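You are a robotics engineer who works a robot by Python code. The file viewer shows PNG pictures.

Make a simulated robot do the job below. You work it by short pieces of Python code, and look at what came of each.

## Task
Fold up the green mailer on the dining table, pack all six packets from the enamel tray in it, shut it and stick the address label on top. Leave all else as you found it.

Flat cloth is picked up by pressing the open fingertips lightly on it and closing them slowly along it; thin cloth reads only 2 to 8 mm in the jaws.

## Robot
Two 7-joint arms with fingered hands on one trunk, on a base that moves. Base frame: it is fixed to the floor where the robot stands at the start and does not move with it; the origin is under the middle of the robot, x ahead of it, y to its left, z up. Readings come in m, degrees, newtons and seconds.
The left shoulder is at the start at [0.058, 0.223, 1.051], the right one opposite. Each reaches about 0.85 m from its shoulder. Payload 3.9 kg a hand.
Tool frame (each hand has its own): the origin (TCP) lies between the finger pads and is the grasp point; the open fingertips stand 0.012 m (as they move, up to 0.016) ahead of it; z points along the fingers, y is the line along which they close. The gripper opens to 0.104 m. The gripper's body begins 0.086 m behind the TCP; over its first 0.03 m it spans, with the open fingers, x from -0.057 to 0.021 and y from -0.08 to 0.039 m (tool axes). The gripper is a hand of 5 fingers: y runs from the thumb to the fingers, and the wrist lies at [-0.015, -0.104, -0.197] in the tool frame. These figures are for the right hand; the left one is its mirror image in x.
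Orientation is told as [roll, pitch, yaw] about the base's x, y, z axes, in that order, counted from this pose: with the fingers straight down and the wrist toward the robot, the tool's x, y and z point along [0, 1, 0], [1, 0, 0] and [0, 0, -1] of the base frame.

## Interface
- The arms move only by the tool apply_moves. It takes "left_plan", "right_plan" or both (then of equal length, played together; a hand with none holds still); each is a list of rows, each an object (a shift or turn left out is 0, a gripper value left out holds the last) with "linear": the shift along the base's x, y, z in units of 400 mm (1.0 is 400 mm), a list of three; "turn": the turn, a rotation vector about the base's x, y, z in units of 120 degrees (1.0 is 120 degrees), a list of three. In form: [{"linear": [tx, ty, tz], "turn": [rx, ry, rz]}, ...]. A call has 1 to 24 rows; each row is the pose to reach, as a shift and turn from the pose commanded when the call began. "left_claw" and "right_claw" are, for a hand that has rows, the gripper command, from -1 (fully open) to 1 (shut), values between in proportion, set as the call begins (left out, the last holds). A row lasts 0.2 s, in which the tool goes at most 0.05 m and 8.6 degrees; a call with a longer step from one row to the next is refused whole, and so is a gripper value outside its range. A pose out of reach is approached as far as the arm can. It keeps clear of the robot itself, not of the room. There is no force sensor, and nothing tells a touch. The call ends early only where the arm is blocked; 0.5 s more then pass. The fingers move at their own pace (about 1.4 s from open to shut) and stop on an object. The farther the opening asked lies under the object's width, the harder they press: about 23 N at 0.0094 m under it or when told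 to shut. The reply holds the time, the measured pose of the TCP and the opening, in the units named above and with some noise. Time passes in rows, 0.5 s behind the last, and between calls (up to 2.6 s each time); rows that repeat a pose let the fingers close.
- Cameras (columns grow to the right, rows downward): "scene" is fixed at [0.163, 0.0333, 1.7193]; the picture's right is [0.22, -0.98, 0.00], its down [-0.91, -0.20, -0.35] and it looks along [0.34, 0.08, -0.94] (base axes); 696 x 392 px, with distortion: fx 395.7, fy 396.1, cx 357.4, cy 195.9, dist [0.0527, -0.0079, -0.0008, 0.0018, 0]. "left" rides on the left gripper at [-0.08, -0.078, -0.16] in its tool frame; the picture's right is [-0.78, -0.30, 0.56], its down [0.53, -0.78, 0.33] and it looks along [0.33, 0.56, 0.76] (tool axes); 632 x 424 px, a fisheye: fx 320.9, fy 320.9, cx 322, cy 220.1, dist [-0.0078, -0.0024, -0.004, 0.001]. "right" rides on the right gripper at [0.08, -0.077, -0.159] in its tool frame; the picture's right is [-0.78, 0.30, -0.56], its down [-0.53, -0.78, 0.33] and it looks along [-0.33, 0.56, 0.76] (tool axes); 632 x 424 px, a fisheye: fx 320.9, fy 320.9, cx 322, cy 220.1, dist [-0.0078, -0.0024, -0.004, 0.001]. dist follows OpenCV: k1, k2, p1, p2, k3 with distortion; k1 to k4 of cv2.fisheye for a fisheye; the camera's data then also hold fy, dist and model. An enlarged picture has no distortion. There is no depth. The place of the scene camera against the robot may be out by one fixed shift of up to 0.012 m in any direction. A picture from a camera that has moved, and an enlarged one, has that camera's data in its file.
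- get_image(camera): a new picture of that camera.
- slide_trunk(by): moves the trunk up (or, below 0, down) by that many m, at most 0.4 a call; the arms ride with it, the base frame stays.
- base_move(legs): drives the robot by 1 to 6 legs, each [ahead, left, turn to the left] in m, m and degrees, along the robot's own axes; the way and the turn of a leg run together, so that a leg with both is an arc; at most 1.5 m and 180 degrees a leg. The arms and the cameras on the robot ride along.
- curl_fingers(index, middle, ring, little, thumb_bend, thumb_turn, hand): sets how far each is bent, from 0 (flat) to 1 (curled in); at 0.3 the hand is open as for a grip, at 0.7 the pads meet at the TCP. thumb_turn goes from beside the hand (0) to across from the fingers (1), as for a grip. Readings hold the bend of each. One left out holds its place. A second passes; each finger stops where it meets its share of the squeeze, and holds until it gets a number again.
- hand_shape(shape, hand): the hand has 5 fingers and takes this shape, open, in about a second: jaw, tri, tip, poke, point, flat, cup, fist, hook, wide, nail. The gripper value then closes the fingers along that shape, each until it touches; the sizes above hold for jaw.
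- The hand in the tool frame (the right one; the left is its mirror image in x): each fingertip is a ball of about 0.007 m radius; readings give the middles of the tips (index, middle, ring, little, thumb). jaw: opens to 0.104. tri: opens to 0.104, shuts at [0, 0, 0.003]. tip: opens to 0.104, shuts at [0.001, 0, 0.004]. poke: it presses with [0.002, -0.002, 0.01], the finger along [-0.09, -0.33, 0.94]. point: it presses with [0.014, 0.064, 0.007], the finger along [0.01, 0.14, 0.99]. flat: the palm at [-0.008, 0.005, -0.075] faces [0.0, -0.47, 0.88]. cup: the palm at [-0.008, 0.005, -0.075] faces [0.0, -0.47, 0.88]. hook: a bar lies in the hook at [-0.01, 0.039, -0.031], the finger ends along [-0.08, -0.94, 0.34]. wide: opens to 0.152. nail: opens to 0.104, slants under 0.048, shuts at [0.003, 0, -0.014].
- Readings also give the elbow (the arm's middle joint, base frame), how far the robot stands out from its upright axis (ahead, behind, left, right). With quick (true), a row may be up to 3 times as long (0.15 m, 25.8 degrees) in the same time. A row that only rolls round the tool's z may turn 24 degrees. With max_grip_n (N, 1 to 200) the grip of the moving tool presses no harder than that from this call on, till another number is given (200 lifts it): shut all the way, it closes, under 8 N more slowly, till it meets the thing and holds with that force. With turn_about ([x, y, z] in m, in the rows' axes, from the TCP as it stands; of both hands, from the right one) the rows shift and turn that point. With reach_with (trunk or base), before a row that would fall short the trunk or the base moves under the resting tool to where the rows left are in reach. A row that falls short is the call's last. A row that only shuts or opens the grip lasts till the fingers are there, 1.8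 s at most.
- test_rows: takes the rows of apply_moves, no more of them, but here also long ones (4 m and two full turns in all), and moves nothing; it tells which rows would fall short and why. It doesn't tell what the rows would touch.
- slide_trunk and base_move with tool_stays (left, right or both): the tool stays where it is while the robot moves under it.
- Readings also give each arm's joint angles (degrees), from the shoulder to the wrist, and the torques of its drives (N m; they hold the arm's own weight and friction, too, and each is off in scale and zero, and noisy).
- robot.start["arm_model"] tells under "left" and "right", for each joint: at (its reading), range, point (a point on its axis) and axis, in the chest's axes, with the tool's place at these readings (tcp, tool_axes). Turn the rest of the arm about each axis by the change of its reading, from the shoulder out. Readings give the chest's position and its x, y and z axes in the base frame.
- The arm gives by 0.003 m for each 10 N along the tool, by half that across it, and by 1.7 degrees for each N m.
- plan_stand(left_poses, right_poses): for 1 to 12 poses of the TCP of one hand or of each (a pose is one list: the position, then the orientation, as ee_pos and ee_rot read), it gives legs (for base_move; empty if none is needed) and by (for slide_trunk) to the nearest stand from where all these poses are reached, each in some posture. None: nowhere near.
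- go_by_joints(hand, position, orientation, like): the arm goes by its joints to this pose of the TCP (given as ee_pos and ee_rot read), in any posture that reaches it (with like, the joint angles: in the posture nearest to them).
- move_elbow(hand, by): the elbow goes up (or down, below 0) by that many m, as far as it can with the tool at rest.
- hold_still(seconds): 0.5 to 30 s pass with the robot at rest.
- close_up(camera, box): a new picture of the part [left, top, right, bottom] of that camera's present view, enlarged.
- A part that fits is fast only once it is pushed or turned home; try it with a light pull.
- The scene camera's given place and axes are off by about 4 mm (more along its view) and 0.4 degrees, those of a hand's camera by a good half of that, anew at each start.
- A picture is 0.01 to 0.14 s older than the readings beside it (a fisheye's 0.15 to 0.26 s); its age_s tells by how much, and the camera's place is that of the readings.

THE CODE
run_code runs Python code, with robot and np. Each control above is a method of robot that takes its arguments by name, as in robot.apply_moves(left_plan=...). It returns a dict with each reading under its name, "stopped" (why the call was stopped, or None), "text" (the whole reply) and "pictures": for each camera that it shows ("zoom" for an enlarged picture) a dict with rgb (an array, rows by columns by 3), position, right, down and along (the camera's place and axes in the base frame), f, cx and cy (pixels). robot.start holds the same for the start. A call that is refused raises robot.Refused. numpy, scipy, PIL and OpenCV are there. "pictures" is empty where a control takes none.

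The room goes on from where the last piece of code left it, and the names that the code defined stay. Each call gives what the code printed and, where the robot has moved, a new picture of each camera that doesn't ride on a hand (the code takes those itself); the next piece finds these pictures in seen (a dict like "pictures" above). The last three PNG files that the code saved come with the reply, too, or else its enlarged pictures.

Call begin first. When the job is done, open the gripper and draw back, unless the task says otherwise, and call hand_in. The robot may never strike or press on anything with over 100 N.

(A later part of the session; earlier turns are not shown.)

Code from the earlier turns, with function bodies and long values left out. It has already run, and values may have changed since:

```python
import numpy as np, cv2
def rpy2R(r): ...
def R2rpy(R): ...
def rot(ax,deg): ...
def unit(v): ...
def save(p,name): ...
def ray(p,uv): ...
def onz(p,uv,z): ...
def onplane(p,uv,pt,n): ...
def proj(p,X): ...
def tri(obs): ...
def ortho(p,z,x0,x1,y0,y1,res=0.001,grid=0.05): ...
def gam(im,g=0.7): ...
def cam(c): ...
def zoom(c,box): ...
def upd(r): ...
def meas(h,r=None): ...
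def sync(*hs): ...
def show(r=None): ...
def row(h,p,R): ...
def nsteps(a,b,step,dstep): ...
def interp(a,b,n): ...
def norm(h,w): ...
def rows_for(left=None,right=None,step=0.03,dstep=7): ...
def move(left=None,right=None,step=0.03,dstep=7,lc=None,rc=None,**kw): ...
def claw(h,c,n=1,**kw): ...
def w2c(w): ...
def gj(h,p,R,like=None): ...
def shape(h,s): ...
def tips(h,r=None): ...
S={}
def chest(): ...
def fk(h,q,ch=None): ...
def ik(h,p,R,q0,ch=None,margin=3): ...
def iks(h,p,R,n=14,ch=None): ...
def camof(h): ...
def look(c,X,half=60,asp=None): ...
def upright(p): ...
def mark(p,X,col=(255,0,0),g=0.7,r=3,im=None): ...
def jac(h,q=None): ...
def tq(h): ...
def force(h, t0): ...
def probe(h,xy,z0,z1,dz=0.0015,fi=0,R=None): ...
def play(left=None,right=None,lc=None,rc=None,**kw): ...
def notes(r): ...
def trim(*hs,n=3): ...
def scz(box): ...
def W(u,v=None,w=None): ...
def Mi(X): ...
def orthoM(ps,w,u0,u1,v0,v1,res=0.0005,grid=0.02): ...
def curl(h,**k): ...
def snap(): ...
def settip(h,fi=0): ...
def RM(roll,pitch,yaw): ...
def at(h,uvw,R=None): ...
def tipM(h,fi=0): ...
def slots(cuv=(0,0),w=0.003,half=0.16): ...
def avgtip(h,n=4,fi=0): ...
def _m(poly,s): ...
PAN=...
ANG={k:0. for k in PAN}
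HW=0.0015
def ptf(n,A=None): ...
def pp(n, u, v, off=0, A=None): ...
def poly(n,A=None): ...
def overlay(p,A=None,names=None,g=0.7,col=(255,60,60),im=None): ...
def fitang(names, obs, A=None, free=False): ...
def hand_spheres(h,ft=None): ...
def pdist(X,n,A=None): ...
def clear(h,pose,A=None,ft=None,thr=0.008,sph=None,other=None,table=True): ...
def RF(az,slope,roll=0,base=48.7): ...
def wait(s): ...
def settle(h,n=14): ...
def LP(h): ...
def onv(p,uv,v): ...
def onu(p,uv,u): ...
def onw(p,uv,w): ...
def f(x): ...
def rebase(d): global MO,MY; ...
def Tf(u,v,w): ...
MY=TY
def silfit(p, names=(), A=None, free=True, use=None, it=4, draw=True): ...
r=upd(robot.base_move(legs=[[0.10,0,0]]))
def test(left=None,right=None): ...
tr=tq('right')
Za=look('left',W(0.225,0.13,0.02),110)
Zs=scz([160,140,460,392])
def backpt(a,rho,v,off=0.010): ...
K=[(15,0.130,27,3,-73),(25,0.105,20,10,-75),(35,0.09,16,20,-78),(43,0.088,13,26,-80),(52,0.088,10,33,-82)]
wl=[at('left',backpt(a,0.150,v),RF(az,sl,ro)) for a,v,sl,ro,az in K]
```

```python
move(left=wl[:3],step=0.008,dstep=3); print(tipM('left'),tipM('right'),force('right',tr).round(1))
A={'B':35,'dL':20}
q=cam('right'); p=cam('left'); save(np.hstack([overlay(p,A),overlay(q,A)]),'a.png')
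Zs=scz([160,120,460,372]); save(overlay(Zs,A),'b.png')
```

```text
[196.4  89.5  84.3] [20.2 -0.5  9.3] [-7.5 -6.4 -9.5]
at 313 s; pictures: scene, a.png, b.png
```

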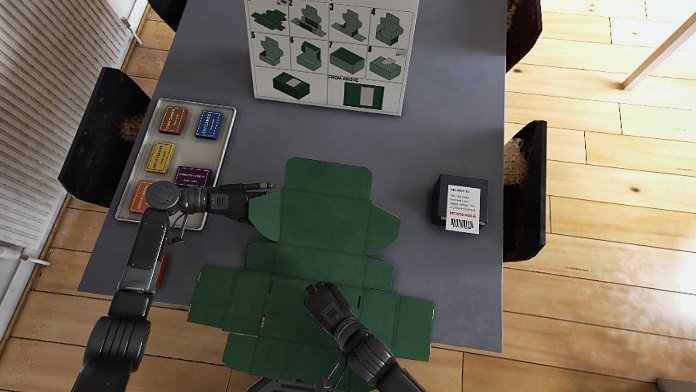

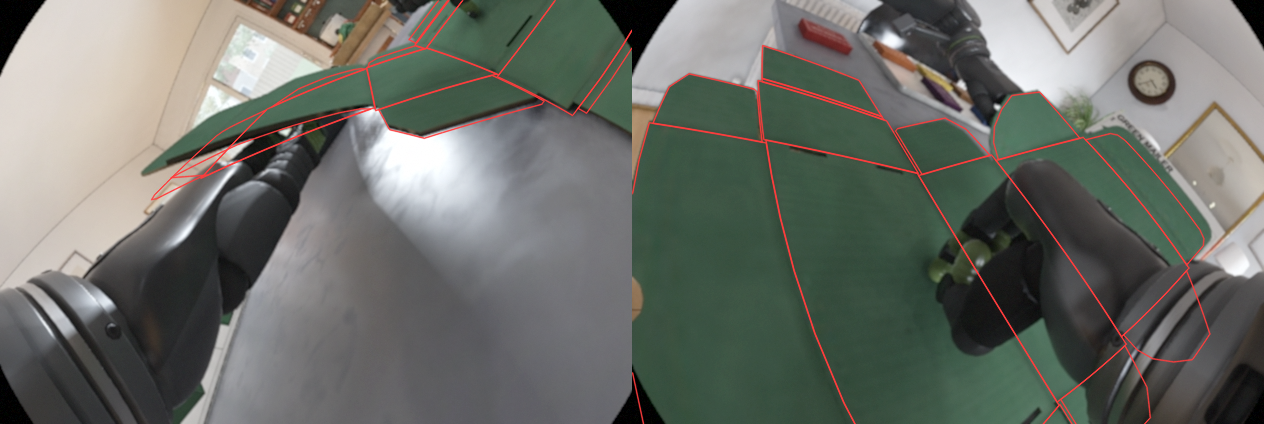

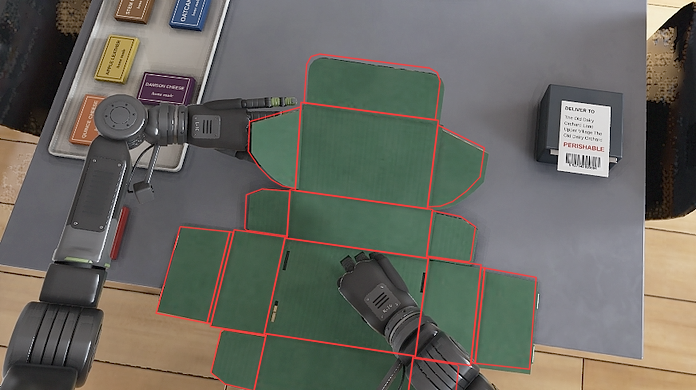

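```python
K2=[(43,0.088,13,26,-80),(52,0.088,10,33,-82),(61,0.088,8,42,-84),(70,0.088,6,50,-86)]
w2=[at('left',backpt(a,0.150,v),RF(az,sl,ro)) for a,v,sl,ro,az in K2]
print(clear('right',S['right'],{'B':75},thr=0.02)); print(clear('left',w2[-1],{'B':70,'dL':15},thr=0.006)); t=test(left=w2); print(t)
if t.startswith('every'):
    move(left=w2,step=0.01,dstep=4); print(tipM('left'),tipM('right'),force('right',tr).round(1))
    q=cam('right'); Zs=scz([160,120,460,372]); A={'B':70,'dL':15}; i1=overlay(q,A); silfit(Zs,['B','lid'],A,use=['floor','IL','IR','SL','eBR','dR','tuck','lid','eFL'])
    move(left=w2[:3][::-1]+[wl[2]],step=0.01,dstep=4); wait(1)
    q=cam('right'); Zs=scz([160,120,460,372]); A={'B':45,'dL':15}; save(np.hstack([i1,overlay(q,A)]),'a.png'); save(overlay(Zs,A),'b.png')
```

```text
floor/f0 d:-9 table/f0 d:-6 floor/f0 m:13 table/f0 m:16
dL/f0 m:-9 lid/f0 d:-8 dL/f0 d:-8 dL/f0 p:-5 lid/f0 m:-3 dL/th d:5
every row is in reach
[127.2  88.4 143.7] [14.  -2.1 10. ] [ -7.1 -13.1  -8. ]
{'B': 66.4, 'lid': 5.1, 'du': -7.1, 'dv': -5.7, 'dyaw': -0.1} inliers 0.91
at 320 s; pictures: scene, a.png, b.png
```

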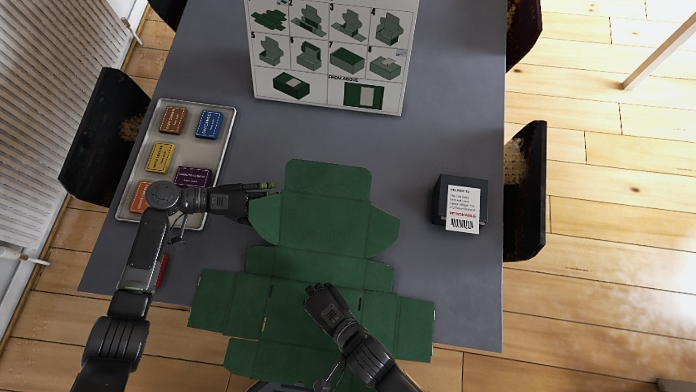

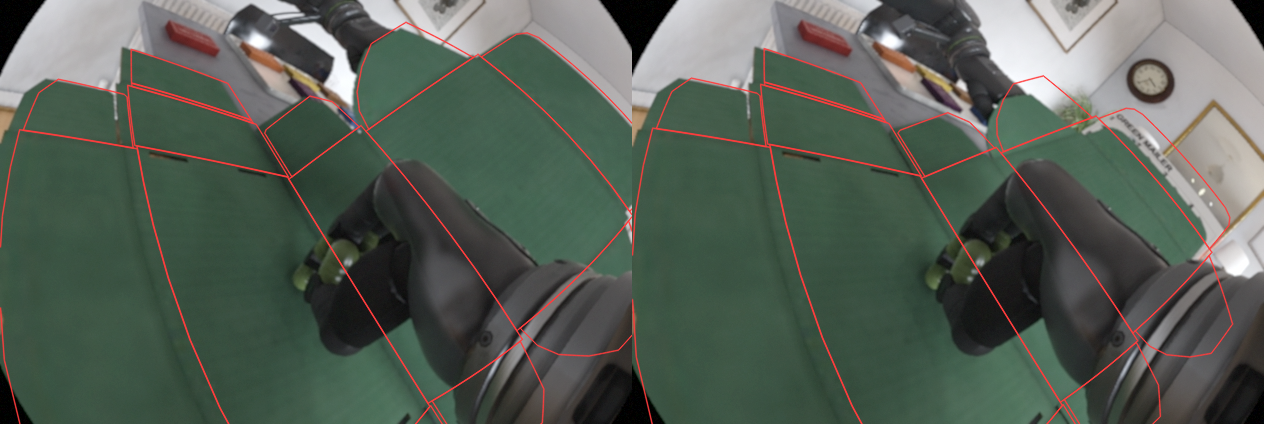

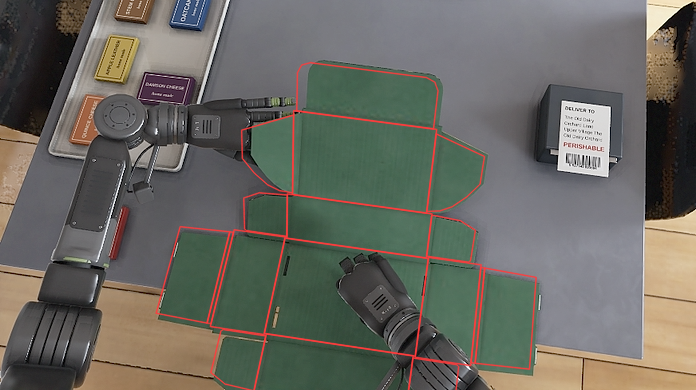

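```python
USE=['floor','IL','IR','SL','SR','eBR','eBL','dR','tuck','lid','eFL','F']
d=silfit(Zs,['B','lid','dL'],{'B':37,'dL':20},use=USE+['dL']); rebase(d)
move(left=[at('left',backpt(25,0.150,0.112),RF(-75,20,10)),at('left',backpt(15,0.150,0.135),RF(-73,27,3))],step=0.01,dstep=4); wait(1)
q=cam('right'); Zs=scz([160,120,460,372]); d=silfit(Zs,['B','lid','dL'],{'B':25,'dL':20},use=USE+['dL']); A={k:d[k] for k in('B','lid','dL')}
save(np.hstack([overlay(cam('left'),A),overlay(q,A)]),'a.png'); save(overlay(Zs,A),'b.png')
```

```text
{'B': 37.7, 'lid': -0.8, 'dL': 11.8, 'du': -7.0, 'dv': -5.5, 'dyaw': -0.1} inliers 0.94
MO in table frame [-167.9  -12.9   -1. ] yaw -0.2
{'B': 32.0, 'lid': -3.6, 'dL': 12.8, 'du': 5.1, 'dv': 2.8, 'dyaw': 0.1} inliers 0.93
at 323 s; pictures: scene, a.png, b.png
```

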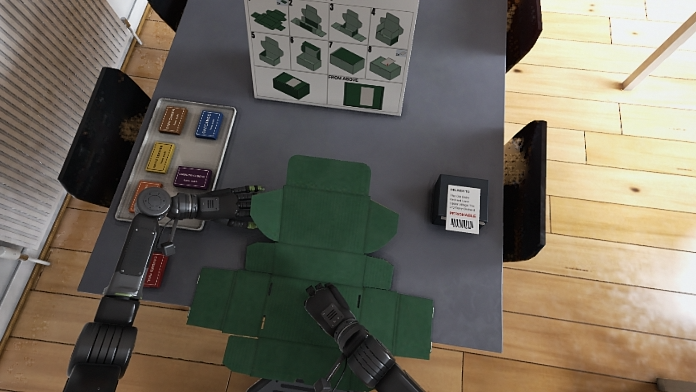

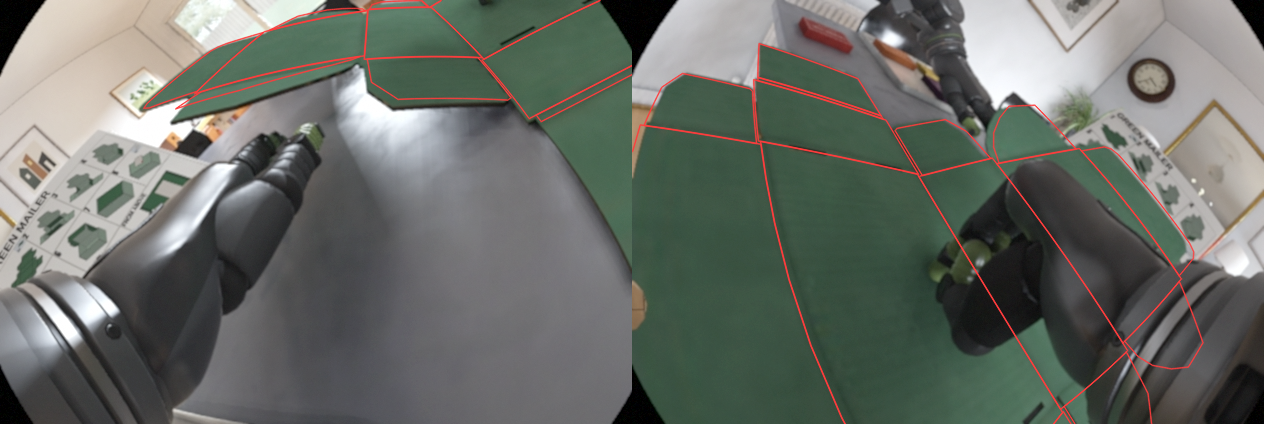

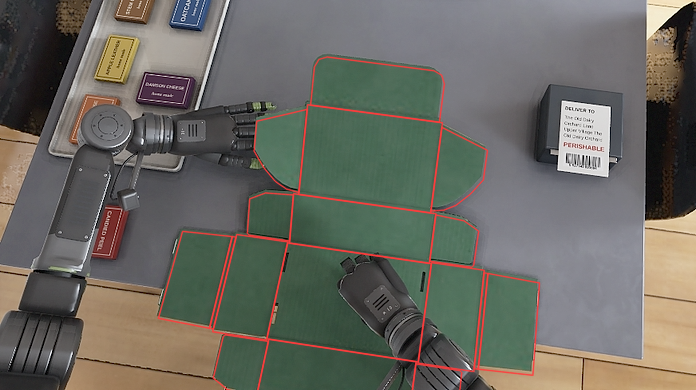

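```python
ANG.update(B=30,lid=-2,dL=9); rebase(d)
move(right=(S['right'][0]+[0,0,0.015],None),step=0.004)
move(right=(S['right'][0]+[-0.06,-0.03,0.07],None),step=0.03)
shape('right','flat'); settle('right')
wr=[at('right',[-0.01,-0.02,0.06],RF(40,33)),at('right',[0.0,-0.005,0.018],RF(40,33))]
print(test(right=wr)); print(clear('right',wr[1],{'B':135},thr=0.02))
C=np.array(S['r']['right_fingertips']); print(Mi(wr[1][0]+C@wr[1][1].T)*1000)
Zs=scz([160,120,460,372]); d=silfit(Zs,['B','lid'],use=USE); 
```

```text
MO in table frame [-162.8  -10.1   -1. ] yaw -0.1
right [0.01, 0.0, 0.01, 0.0, 0.7, 0.0] [ 0.0105  0.0929 -0.0202]
every row is in reach
B/f3 m:1 B/f3 d:1 lid/f3 p:2 lid/f3 m:2 B/f2 d:5 B/f3 p:6 lid/f3 d:6 lid/palm:7 dR/palm:7 floor/f0 d:8 B/f2 m:8 dR/f3 p:9 floor/f1 d:10 B/f1 d:11 table/f0 d:11 floor/f2 d:12 lid/f2 p:12 lid/f2 m:12 dR/f3 m:12 B/f2 p:13 table/f1 d:13 B/f1 m:14 table/f2 d:15 lid/f1 m:17 lid/f2 d:17 floor/f3 d:18 B/f1 p:19 lid/f1 p:19 lid/f1 d:19 floor/f1 m:20
[[  0.      -5.      18.    ]
 [ 23.4896 -13.4867  20.6935]
 [ 29.4996 -35.4657  22.7948]
 [ 26.1299 -68.1869  28.8299]
 [-52.1931  -8.9803  34.0887]]
{'B': 30.3, 'lid': -0.7, 'du': -0.0, 'dv': -0.0, 'dyaw': 0.0} inliers 0.94
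at 330 s; pictures: scene, 440_zoom.png
```

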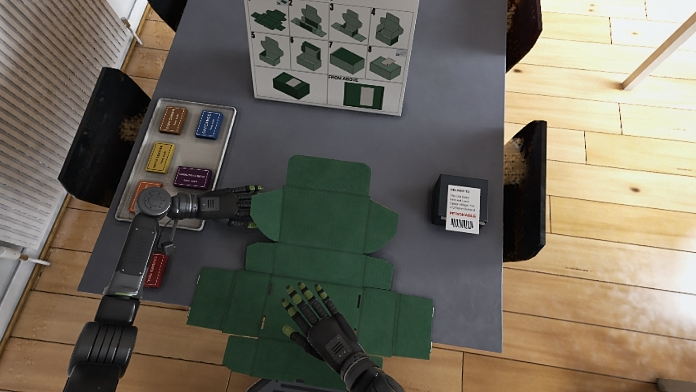

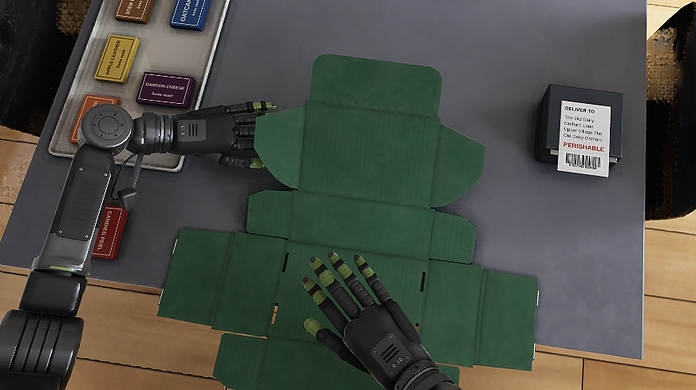

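```python
for az in (22,30,38):
    Rh=RF(az,35,4); wr=[at('right',[-0.005,0.01,0.06],Rh),at('right',[0.002,0.015,0.016],Rh)]; t=test(right=wr); print(az,t)
    if t.startswith('every'): break
print(clear('right',at('right',[0.002,0.015,0.009],Rh),{'B':130},thr=0.02))
move(right=wr,step=0.02); tr=tq('right'); print([tipM('right',i) for i in range(4)])
for w in (0.010,0.006,0.002,-0.002):
    move(right=at('right',[0.002,0.015,w])); print(w,[tipM('right',i).tolist() for i in range(4)],force('right',tr).round(1))
```

```text
22 every row is in reach
floor/f0 d:-1 floor/f1 d:0 floor/f2 d:1 table/f0 d:2 table/f1 d:3 table/f2 d:4 floor/f3 d:6 table/f3 d:9 floor/f1 m:10 floor/f2 m:11 floor/f0 m:13 table/f1 m:13 table/f2 m:14 table/f0 m:16 floor/th d:17
[array([-0. , 17.1, 15.9]), array([18.6, -0.3, 16. ]), array([ 16.7, -23.1,  17.3]), array([  2.6, -52.8,  22.9])]
0.01 [[1.0, 16.1, 12.2], [19.2, -1.0, 11.8], [18.2, -24.0, 13.4], [4.0, -53.8, 18.9]] [1.3 0.8 0.1]
0.006 [[0.8, 16.8, 8.6], [19.9, -0.4, 9.5], [17.0, -23.0, 9.4], [2.8, -52.8, 15.0]] [-1.2 -1.8 -1.1]
0.002 [[1.8, 16.3, 10.3], [20.4, -1.2, 8.4], [18.6, -24.9, 8.9], [3.2, -53.5, 13.5]] [-0.8 -0.  -3.1]
-0.002 [[2.7, 17.7, 8.7], [21.4, 1.0, 7.8], [19.9, -23.3, 8.9], [3.7, -52.6, 11.0]] [-1.5  0.7 -4.1]
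at 336 s; pictures: scene
```

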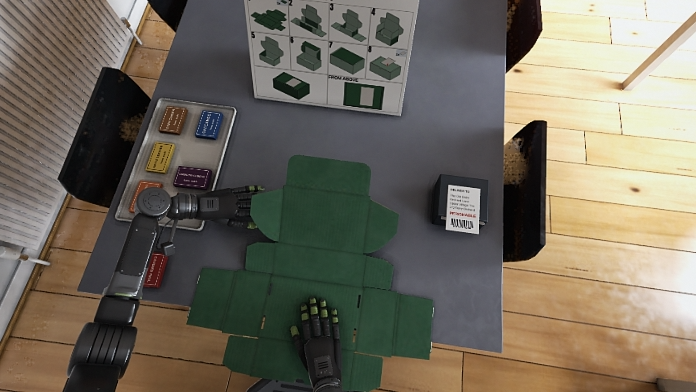

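```python
for w in (-0.006,-0.010):
    move(right=at('right',[0.002,0.015,w])); print(w,[tipM('right',i).tolist() for i in range(5)],force('right',tr).round(1))
print(S['r']['right_fingertips']); show()
K3=[(25,0.150,0.105,20,10,-77),(36,0.148,0.09,16,20,-80),(50,0.145,0.088,11,33,-84),(65,0.14,0.088,7,46,-88),(80,0.135,0.086,5,56,-92),(95,0.135,0.086,5,64,-96),(105,0.135,0.086,7,68,-98),(115,0.135,0.086,10,70,-100)]
w3=[at('left',backpt(a,rho,v,0.012),RF(az,sl,ro)) for a,rho,v,sl,ro,az in K3]
for k,w in zip(K3,w3): print(k[0],clear('left',w,{'B':k[0],'lid':3,'dL':10},thr=0.005,other=meas('right')))
print(test(left=w3))
```

```text
-0.006 [[3.3, 16.8, 11.5], [22.5, -0.9, 9.0], [20.5, -24.9, 8.4], [4.7, -53.9, 12.6], [-48.2, 28.4, 22.4]] [-5.  -3.2 -7.7]
-0.01 [[2.2, 18.1, 10.1], [21.2, 0.5, 8.6], [19.5, -24.5, 10.0], [3.2, -52.9, 10.3], [-50.1, 29.2, 19.9]] [-4.4 -4.4 -7.5]
[[0.0123, 0.0974, -0.0264], [-0.0108, 0.1087, -0.0227], [-0.0336, 0.0997, -0.0279], [-0.0547, 0.076, -0.0362], [0.041, 0.0563, -0.0472]]
left [0.4018 0.3832 0.7378] [2.8, -21.8, -70.9] w 0.0958 err [-1.8  0.8  2.6] 0.2 q [48.0, 23.5, -18.6, 49.2, 87.8, -76.4, -86.1] elb [0.0531, 0.5015, 0.9093]
right [0.1426 0.1289 0.7159] [2.9, -16.3, 23.7] w 0.0003 err [0.3 1.1 9. ] 2.7 q [-4.1, 23.9, -47.2, 129.9, -19.6, -60.1, 38.9] elb [-0.1473, -0.2062, 0.8135]
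t 337.2 stopped None
25 dL/f0 p:-9 dL/f0 m:-9 dL/f0 d:-6 dL/th d:-5 dL/f1 p:2 lid/f0 d:3 dL/th m:4
36 dL/f0 p:-10 dL/f0 m:-9 dL/f0 d:-7 lid/f0 d:-5 dL/th m:-4 dL/th d:-4 lid/f0 m:-3 dL/palm:-3 dL/f1 p:3
50 dL/f0 p:-7 dL/f0 m:-6 dL/f0 d:-5 lid/f0 m:-3 lid/f0 d:-3 dL/th m:2 dL/th d:3 dL/palm:3
65 dL/f0 m:-3 dL/f0 d:-3 lid/f0 d:-2 lid/f0 m:-1 dL/f0 p:-1
80 dL/f0 m:-1 dL/f0 d:-1 lid/f0 m:0 lid/f0 d:0 dL/f0 p:4
95 lid/f0 d:2 dL/f0 m:2 dL/f0 d:2 lid/f0 m:3
105 lid/f0 d:3 dL/f0 d:3 lid/f0 m:4 dL/f0 m:4
115 lid/f0 d:3 dL/f0 d:5
every row is in reach
at 337 s; pictures: scene
```

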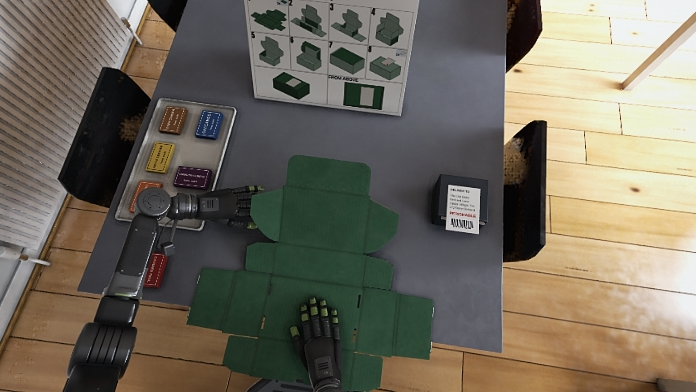

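```python
move(left=w3[:5],step=0.01,dstep=4); print(tipM('left'),[tipM('right',i).tolist() for i in range(3)])
Zs=scz([140,120,460,392]); d=silfit(Zs,['B','lid'],{'B':77,'lid':5},use=USE); A={k:d[k] for k in('B','lid')}
save(np.hstack([overlay(cam('left'),A),overlay(cam('right'),A)]),'a.png'); save(overlay(Zs,A),'b.png')
```

```text
[103.2  87.1 136.5] [[2.8, 16.9, 9.6], [20.4, 0.5, 6.7], [19.1, -23.3, 8.4]]
{'B': 79.3, 'lid': 2.9, 'du': -0.1, 'dv': -0.2, 'dyaw': 0.1} inliers 0.87
at 342 s; pictures: scene, a.png, b.png
```

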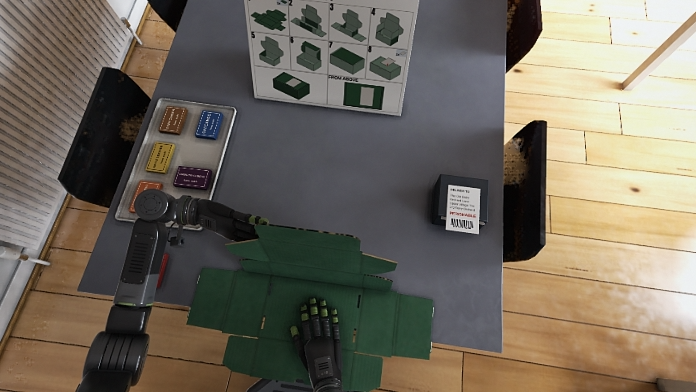

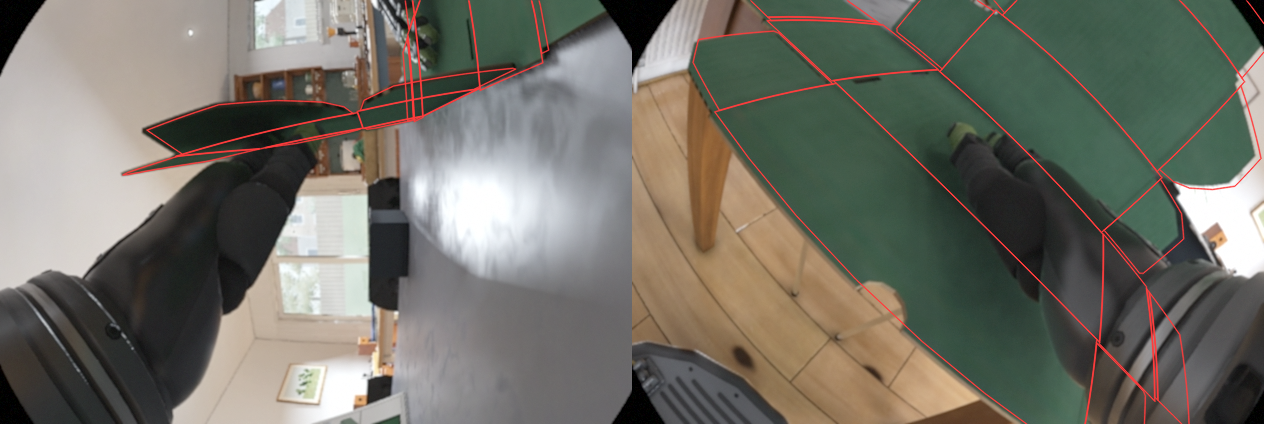

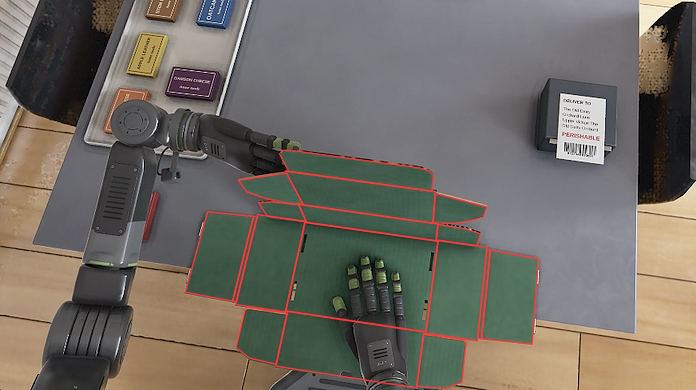

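```python
move(left=w3[5:],step=0.01,dstep=4); wait(1); print(tipM('left'))
Zs=scz([140,120,460,392]); d=silfit(Zs,['B','lid'],{'B':112,'lid':4},use=USE+['dL']); A={k:d[k] for k in('B','lid')}; i1=overlay(cam('left'),A)
move(left=w3[2:7][::-1],step=0.012,dstep=4); wait(1)
Zs=scz([140,120,460,392]); pl=cam('left')
save(np.hstack([i1,overlay(pl,{'B':75,'lid':0})]),'a.png'); save(overlay(Zs,{'B':75,'lid':0}),'b.png')
```

```text
[ 14.9  92.5 135.3]
{'B': 263.4, 'lid': -612.8, 'du': -0.1, 'dv': 0.1, 'dyaw': 0.1} inliers 0.55
at 350 s; pictures: scene, a.png, b.png
```

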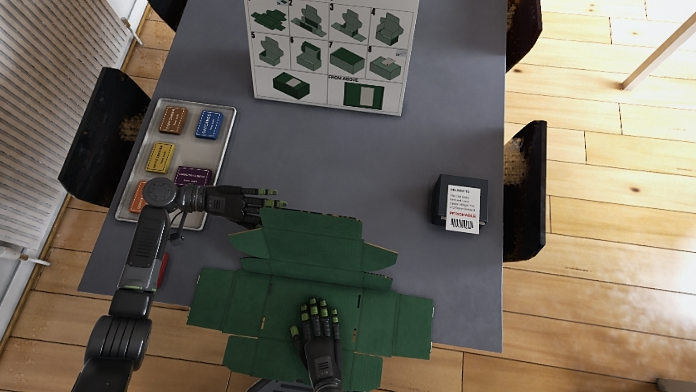

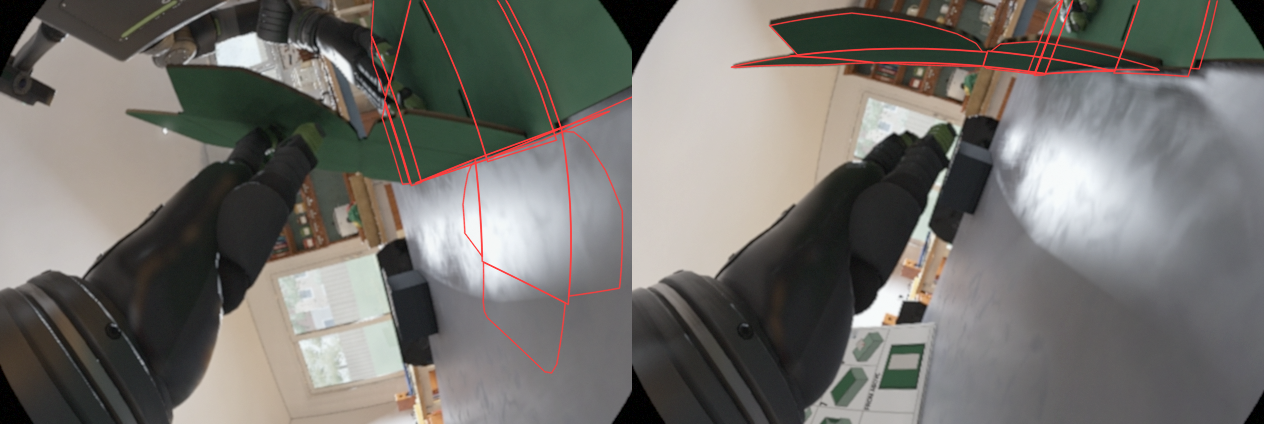

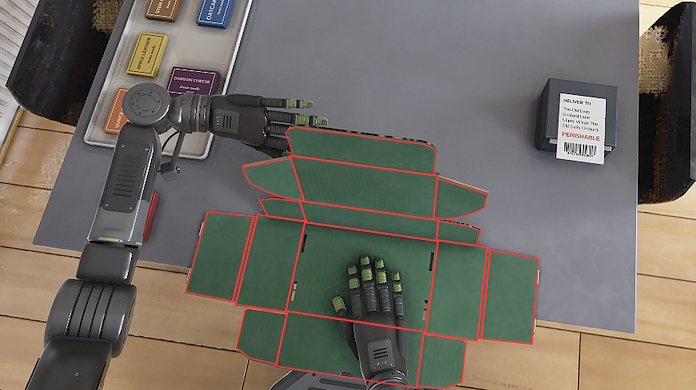

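```python
ANG.update(B=75,lid=0,dL=10)
K4=[(65,0.14,0.088,7,46,-88),(80,0.135,0.086,5,56,-92),(95,0.13,0.084,7,64,-96),(108,0.125,0.082,12,68,-99),(120,0.125,0.08,18,72,-100),(130,0.125,0.08,24,76,-100)]
w4=[at('left',backpt(a,rho,v,0.009),RF(az,sl,ro)) for a,rho,v,sl,ro,az in K4]
for k,w in zip(K4,w4): print(k[0],clear('left',w,{'B':k[0],'lid':2,'dL':10},thr=0.006,other=meas('right')))
print(clear('right',meas('right'),{'B':132,'lid':4},thr=0.015))
t=test(left=w4); print(t)
if t.startswith('every'):
    move(left=w4,step=0.01,dstep=4); wait(1); print(tipM('left')); i1=overlay(cam('left'),{'B':130,'lid':2})
    move(left=w4[:5][::-1],step=0.012,dstep=4); wait(1)
    Zs=scz([140,120,460,392]); pl=cam('left')
    save(np.hstack([i1,overlay(pl,{'B':90,'lid':0})]),'a.png'); save(overlay(Zs,{'B':90,'lid':0}),'b.png')
```

```text
65 dL/f0 m:-7 lid/f0 d:-6 dL/f0 d:-6 dL/f0 p:-4 lid/f0 m:-3 dL/th d:3
80 dL/f0 m:-5 lid/f0 d:-4 dL/f0 d:-4 lid/f0 m:-3 dL/f0 p:1 dL/th d:4
95 lid/f0 d:-3 dL/f0 m:-3 lid/f0 m:-2 dL/f0 d:-2 dL/th d:5 dL/f0 p:6
108 lid/f0 d:-2 lid/f0 m:0 dL/f0 m:0 dL/f0 d:0 dL/th d:5
120 lid/f0 d:-2 lid/f0 m:2 dL/f0 m:3 dL/f0 d:3 dL/th d:6
130 lid/f0 d:-2 lid/f0 m:5 dL/f0 m:5 dL/f0 d:6
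floor/f1 d:-3 floor/f2 d:-3 floor/f0 d:0 table/f1 d:0 table/f2 d:0 floor/f3 d:2 table/f0 d:3 table/f3 d:5 floor/f1 m:6 floor/f2 m:6 table/f1 m:9 table/f2 m:9 floor/th d:11 floor/f0 m:15
every row is in reach
[ -7.3  80.1 105.8]
at 360 s; pictures: scene, a.png, b.png
```

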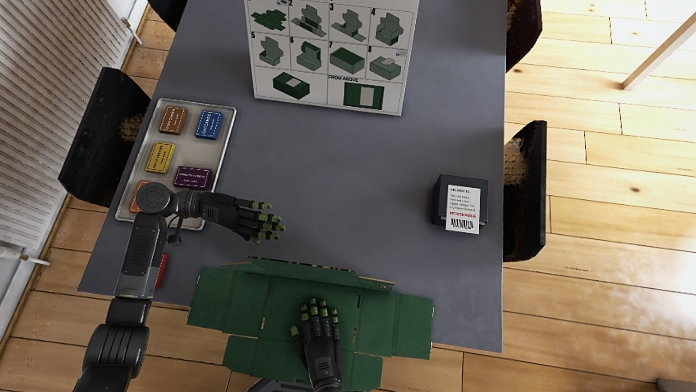

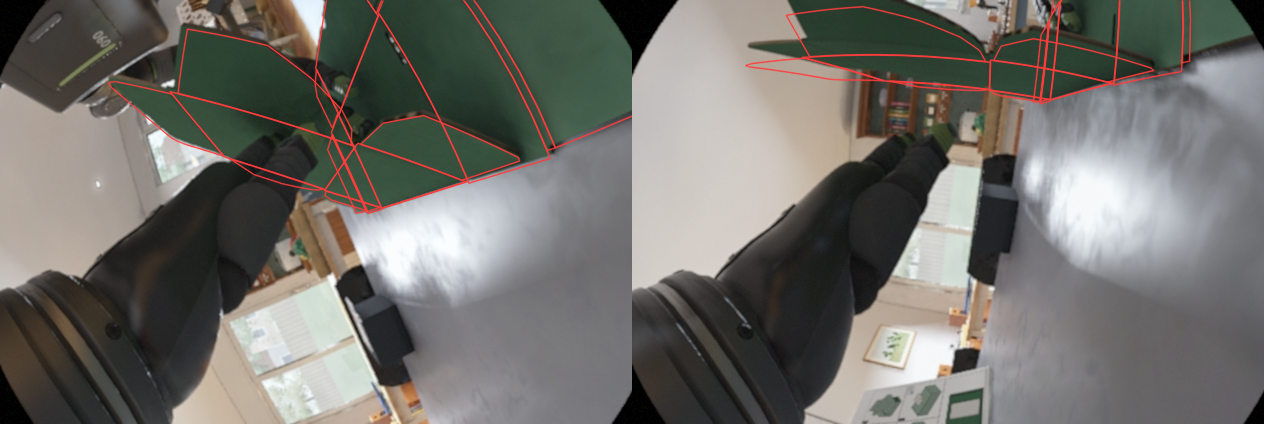

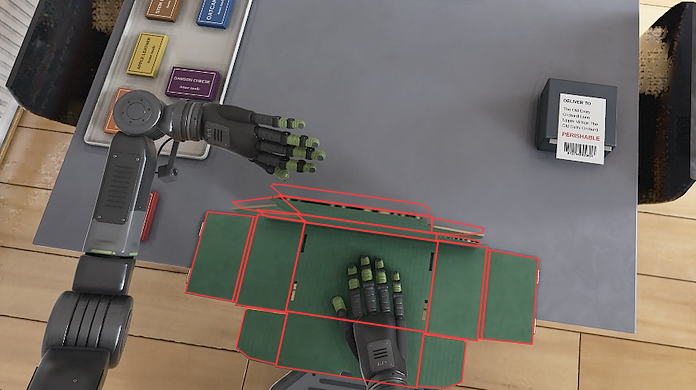

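```python
print(fitang(['B','lid'],[(pl,('tuck',355,93),(748-632,45)),(pl,('eBL',133,176),(1033-632,38)),(Zs,('tuck',363,85),(276,199)),(Zs,('tuck',363,-85),(428,218))],{'B':92}))
```

```text
({'B': 90.1, 'lid': 4.6}, array([ 1.4,  0.1,  3.7, 14. ]))
at 360 s; pictures: none, as the robot has not moved
```

```python
ANG.update(B=90,lid=4,dL=10)
move(right=(S['right'][0]+[0,0,0.025],None),step=0.005)
move(right=(S['right'][0]+[-0.0,-0.04,0.06],None),left=at('left',[0.15,0.26,0.17],RF(-85,25,30)),step=0.025)
move(left=at('left',[0.05,0.28,0.17],RF(-70,40,0)),step=0.03)
r=upd(robot.base_move(legs=[[-0.12,0,0]])); shape('left','poke'); LP('right'); settle('left'); trim(); print(r['robot x, y, heading'])
Zs=scz([140,170,460,392]); d=silfit(Zs,use=['floor','IL','IR','SL','SR','eFL','eFR','F']); save(overlay(Zs),'a.png')
def frontpt(a,rho,v,off=0.009):
    a=np.radians(a); return [-0.0705-rho*np.cos(a)-off*np.sin(a),v,0.0015+rho*np.sin(a)-off*np.cos(a)]
Rl=rot(rot('z',MY)@[0,1,0],5)@RM(0,-20,-88)
wl=[at('left',[0.0,0.12,0.12],Rl),at('left',[0.005,0.06,0.02],Rl)]
KF=[(-8,-5),(0,-5),(15,-3),(30,0),(45,5),(60,10),(75,17),(90,25),(105,33),(118,40),(130,45)]
wf=[at('right',frontpt(a,0.062,-0.03),RF(35,sl)) for a,sl in KF]
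pre=[at('right',[-0.19,-0.07,0.04],RF(35,15)),at('right',[-0.185,-0.065,-0.02],RF(35,-5))]
print(test(left=wl)); print(test(right=pre+wf))
print(clear('left',wl[1],{'F':130},thr=0.01)); print(clear('right',wf[-1],{'F':130},thr=0.015,other=wl[1]))
```

```text
NOTE ['right hand out of reach, approached as far as the arm can: row 8 (row 8: joint 4 at its end (1 is at the shoulder); short by 0.01 m and 0.0 degrees)']
left [0.384  0.5043 0.8891] [28.5, -18.3, -103.9] w 0.0962 err [0. 0. 0.] 0.0 q [61.2, 36.1, -15.6, 46.6, 96.4, -101.9, -113.7] elb [0.06, 0.564, 0.9821]
right [0.1429 0.0935 0.7846] [3.1, -13.7, 23.6] w 0.0959 err [0. 0. 0.] 0.0 q [0.1, 27.1, -41.9, 143.8, -7.4, -75.8, 33.6] elb [-0.1211, -0.2221, 0.8186]
t 363.5 stopped None
Traceback (most recent call last):
  File "code64", line 3, in <module>
    move(right=(S['right'][0]+[-0.0,-0.04,0.06],None),left=at('left',[0.15,0.26,0.17],RF(-85,25,30)),step=0.025)
    ~~~~^^^^^^^^^^^^^^^^^^^^^^^^^^^^^^^^^^^^^^^^^^^^^^^^^^^^^^^^^^^^^^^^^^^^^^^^^^^^^^^^^^^^^^^^^^^^^^^^^^^^^^^^
  File "code17", line 17, in play
    sync(*P); show(); raise RuntimeError('stopped/short: %s err %.4f'%(r['stopped'],err))
                      ^^^^^^^^^^^^^^^^^^^^^^^^^^^^^^^^^^^^^^^^^^^^^^^^^^^^^^^^^^^^^^^^^^^
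RuntimeError: stopped/short: None err 0.0093
at 364 s; pictures: scene
```

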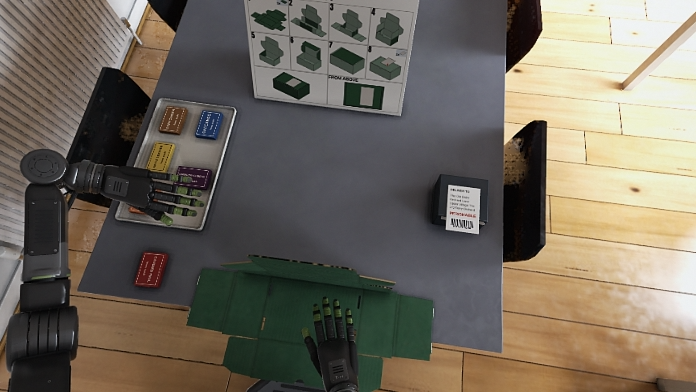

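```python
r=upd(robot.base_move(legs=[[-0.12,0,0]])); trim()
move(left=at('left',[0.03,0.28,0.17],RF(-70,40,0)),right=(S['right'][0]+[0,0,0.04],None),step=0.03)
shape('left','poke'); LP('right'); settle('left'); trim(); print(r['robot x, y, heading'])
Zs=scz([140,170,460,392]); d=silfit(Zs,use=['floor','IL','IR','SL','SR','eFL','eFR','F']); save(overlay(Zs),'a.png')
def frontpt(a,rho,v,off=0.009):
    a=np.radians(a); return [-0.0705-rho*np.cos(a)-off*np.sin(a),v,0.0015+rho*np.sin(a)-off*np.cos(a)]
Rl=rot(rot('z',MY)@[0,1,0],5)@RM(0,-20,-88)
wl=[at('left',[0.0,0.12,0.12],Rl),at('left',[0.005,0.06,0.02],Rl)]
KF=[(-8,-5),(0,-5),(15,-3),(30,0),(45,5),(60,10),(75,17),(90,25),(105,33),(118,40),(130,45)]
wf=[at('right',frontpt(a,0.062,-0.03),RF(35,sl)) for a,sl in KF]
pre=[at('right',[-0.175,-0.06,0.04],RF(35,15)),at('right',[-0.175,-0.06,-0.02],RF(35,-5))]
print(test(left=wl)); print(test(right=pre+wf))
print(clear('left',wl[1],{'F':130},thr=0.01)); print(clear('right',wf[-1],{'F':130},thr=0.015,other=wl[1]))
```

```text
NOTE ['right hand out of reach, approached as far as the arm can: row 1 (row 1: joint 4 at its end (1 is at the shoulder); short by 0.005 m and 0.0 degrees)']
left [0.2565 0.4979 0.8897] [24.1, -18.2, -98.1] w 0.0962 err [0. 0. 0.] 0.0 q [58.4, 37.8, -14.8, 52.6, 96.3, -100.0, -105.3] elb [-0.068, 0.5661, 0.9743]
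right [0.0253 0.0865 0.7855] [3.1, -13.7, 23.6] w 0.0959 err [0. 0. 0.] 0.0 q [0.3, 26.9, -41.9, 143.9, -7.3, -76.1, 33.5] elb [-0.2404, -0.2304, 0.8182]
t 367.5 stopped None
Traceback (most recent call last):
  File "code65", line 2, in <module>
    move(left=at('left',[0.03,0.28,0.17],RF(-70,40,0)),right=(S['right'][0]+[0,0,0.04],None),step=0.03)
    ~~~~^^^^^^^^^^^^^^^^^^^^^^^^^^^^^^^^^^^^^^^^^^^^^^^^^^^^^^^^^^^^^^^^^^^^^^^^^^^^^^^^^^^^^^^^^^^^^^^
  File "code17", line 17, in play
    sync(*P); show(); raise RuntimeError('stopped/short: %s err %.4f'%(r['stopped'],err))
                      ^^^^^^^^^^^^^^^^^^^^^^^^^^^^^^^^^^^^^^^^^^^^^^^^^^^^^^^^^^^^^^^^^^^
RuntimeError: stopped/short: None err 0.0649
at 367 s; pictures: scene
```

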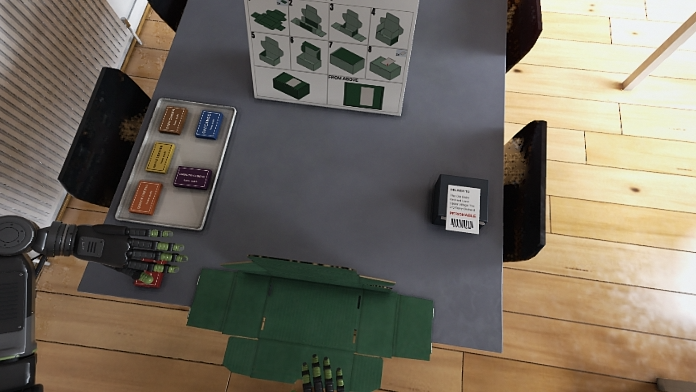

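```python
move(left=at('left',[0.03,0.28,0.17],RF(-70,40,0)),right=(S['right'][0]+[0.06,0.02,0.03],None),step=0.03)
shape('left','poke'); LP('right'); settle('left'); trim()
Zs=scz([140,170,460,392]); d=silfit(Zs,use=['floor','IL','IR','SL','SR','eFL','eFR','F']); save(overlay(Zs),'a.png')
def frontpt(a,rho,v,off=0.009):
    a=np.radians(a); return [-0.0705-rho*np.cos(a)-off*np.sin(a),v,0.0015+rho*np.sin(a)-off*np.cos(a)]
Rl=rot(rot('z',MY)@[0,1,0],5)@RM(0,-20,-88)
wl=[at('left',[0.0,0.12,0.12],Rl),at('left',[0.005,0.06,0.02],Rl)]
KF=[(-8,-5),(0,-5),(15,-3),(30,0),(45,5),(60,10),(75,17),(90,25),(105,33),(118,40),(130,45)]
wf=[at('right',frontpt(a,0.062,-0.03),RF(35,sl)) for a,sl in KF]
pre=[at('right',[-0.175,-0.04,0.05],RF(35,10)),at('right',[-0.175,-0.06,-0.02],RF(35,-5))]
print(test(left=wl)); print(test(right=pre+wf))
print(clear('left',wl[1],{'F':130},thr=0.01)); print(clear('right',wf[-1],{'F':130},thr=0.015,other=wl[1]))
for q in rows_for(right=pre+wf[:1],step=0.02)['right']: print(clear('right',q,thr=0.01),end='|')
```

```text
right [0.0, 0.93, 0.95, 0.96, 1.0, 1.0] [ 0.0121  0.0959 -0.0248]
left [0.71, 0.93, 0.95, 0.96, 1.0, 1.0] [-0.0025  0.0008  0.0033]
{'du': -2.0, 'dv': -0.3, 'dyaw': 0.1} inliers 0.82
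every row is in reach
every row is in reach
dL/wrist:-21 dL/palm:-10 lid/palm:-8 lid/f3 p:-2 F/th m:3 eFL/th m:4 F/th d:5 B/f3 p:5 B/f3 m:6 lid/f3 m:6 eFL/th p:6 eFL/th d:7 floor/f0 d:10
F/f0 d:0
|||||||||||||F/f0 d:8 F/f0 m:9|F/f0 m:4 F/f0 d:5|
at 384 s; pictures: scene, a.png
```

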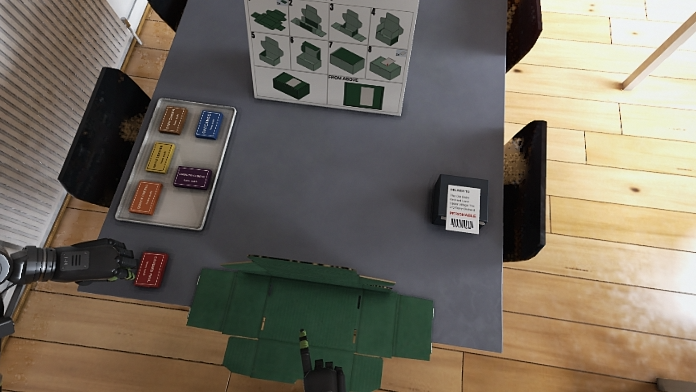

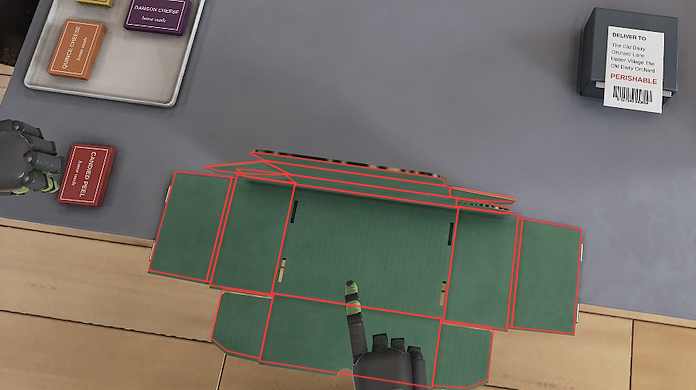

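```python
def pdist(X,n,A=None):
    R,t=ptf(n,A); Y=(X-t)@R; P=np.array(PAN[n][3],float)/1000; Q=np.roll(P,-1,0); E=Q-P
    D=Y[:,None,:2]-P[None]; s=np.clip((D*E).sum(2)/(E*E).sum(1),0,1); d=np.linalg.norm(D-s[...,None]*E,axis=2).min(1)
    cr=E[None,:,0]*D[...,1]-E[None,:,1]*D[...,0]; ins=(cr>=0).all(1)|(cr<=0).all(1)
    return np.hypot(np.where(ins,0,d),Y[:,2]-HW)-0.0015
def cmin(pose,sph,As,skip=('f0 d',),names=None):
    C,r,nm=sph; k=np.array([n not in skip for n in nm]); X=Mi(pose[0]+C[k]@pose[1].T); m=1
    for A in As:
        for n in names or PAN:
            if n[:2]!='sp': m=min(m,(pdist(X,n,A)-r[k]).min())
    return m
sph=hand_spheres('left'); best=[]
for yw in (-95,-88,-80,-72):
  for pt in (-30,-20,-5):
    for ln in (-8,-3,2):
      for u in (0.0,0.008,0.016):
        R_=rot(rot('z',MY)@[0,1,0],ln)@RM(0,pt,yw); q=at('left',[u,0.06,0.009],R_)
        best.append((round(cmin(q,sph,[{'F':130},{'F':105}],names=['F','eFL','B','lid','dL','eBL'])*1000,1),yw,pt,ln,u))
print(sorted(best)[::-1][:8])
```

```text
[(np.float64(-0.7), -88, -30, -8, 0.016), (np.float64(-1.1), -95, -30, -8, 0.008), (np.float64(-1.6), -88, -5, -8, 0.016), (np.float64(-1.6), -95, -30, -3, 0.0), (np.float64(-3.7), -88, -30, -3, 0.008), (np.float64(-4.0), -88, -20, -8, 0.016), (np.float64(-5.3), -80, -5, -8, 0.016), (np.float64(-6.1), -88, -5, -8, 0.008)]
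at 384 s; pictures: none, as the robot has not moved
```

```python
rebase(d)
Rl=rot(rot('z',MY)@[0,1,0],-8)@RM(0,-30,-88)
wl=[at('left',[-0.02,0.16,0.10],Rl),at('left',[0.005,0.07,0.05],Rl),at('left',[0.013,0.06,0.018],Rl)]
wf=[at('right',frontpt(a,0.062,-0.03),RF(35,sl)) for a,sl in KF]
move(right=pre,step=0.03); 
t=test(left=wl); print(t,[clear('left',q,thr=0.003) for q in rows_for(left=wl)['left']])
move(left=wl,step=0.03); tl=tq('left')
move(left=at('left',[0.013,0.06,0.0]),step=0.004); print(tipM('left'),force('left',tl).round(1))
move(right=wf[:2],step=0.01); print(tipM('right'))
move(right=wf[2:5],step=0.006,dstep=3); print(tipM('right'),tipM('left'),force('left',tl).round(1))
A={'F':45}
save(np.hstack([overlay(cam('left'),A),overlay(cam('right'),A)]),'a.png'); Zs=scz([140,170,460,392]); save(overlay(Zs,A),'b.png')
```

```text
MO in table frame [-164.8  -10.4   -1. ] yaw 0.0
every row is in reach ['', '', '', '', '', '', '', '', '', '', '', '', '', '']
[13.  58.5  9.5] [  1.8  -2.6 -10.4]
[-134.5  -28.8   -7.7]
[-122.2  -29.9   32.4] [15.6 56.8 14.3] [  0.6  -1.6 -17.4]
at 396 s; pictures: scene, a.png, b.png
```

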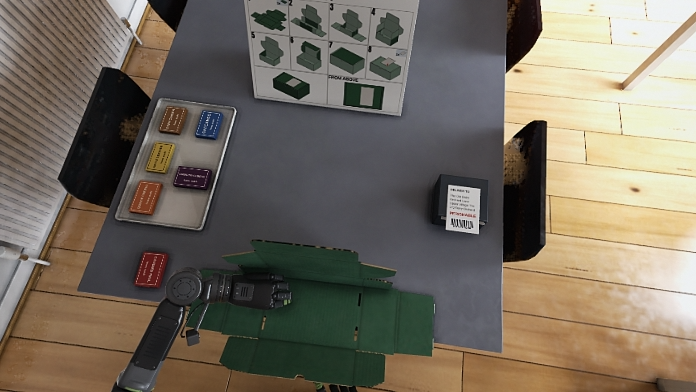

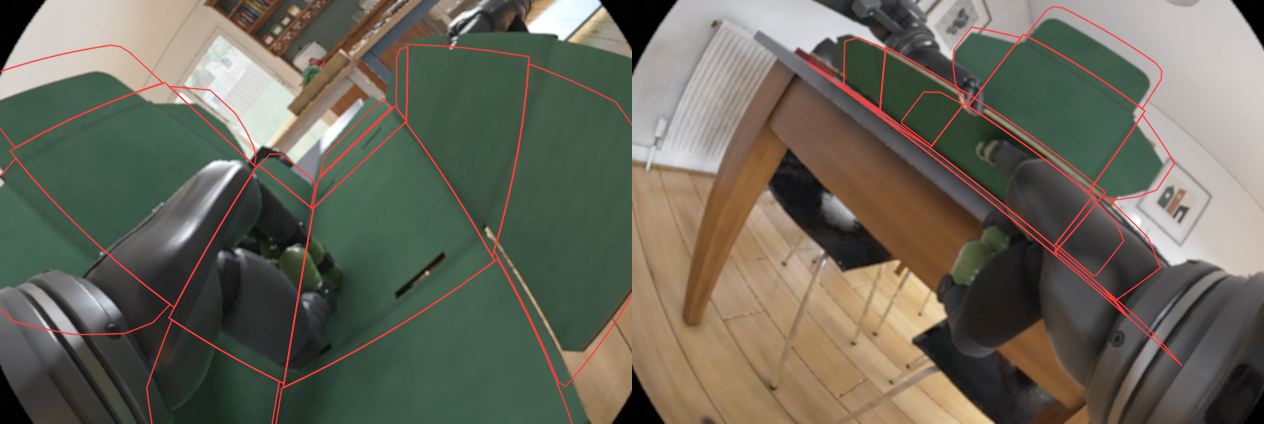

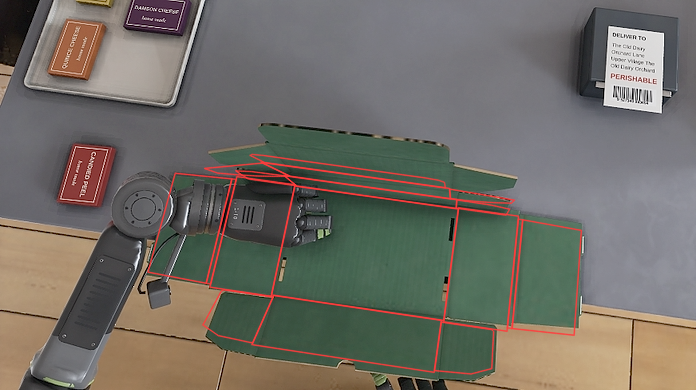

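```python
move(left=at('left',[0.013,0.06,-0.004]),step=0.003)
wf=[at('right',frontpt(a,0.066,-0.03),RF(35,sl)) for a,sl in KF]
move(right=wf[5:8],step=0.006,dstep=3); print(tipM('right'),tipM('left'),force('left',tl).round(1))
A={'F':86}
save(np.hstack([overlay(cam('left'),A),overlay(cam('right'),A)]),'a.png'); Zs=scz([140,170,460,392]); save(overlay(Zs,A),'b.png')
d=silfit(Zs,use=['floor','IL','IR','SR'])
```

```text
[-86.  -22.2  72.9] [16.  57.5  9. ] [ -1.    3.4 -16.2]
{'du': 5.7, 'dv': -3.3, 'dyaw': 2.8} inliers 0.83
at 400 s; pictures: scene, a.png, b.png
```

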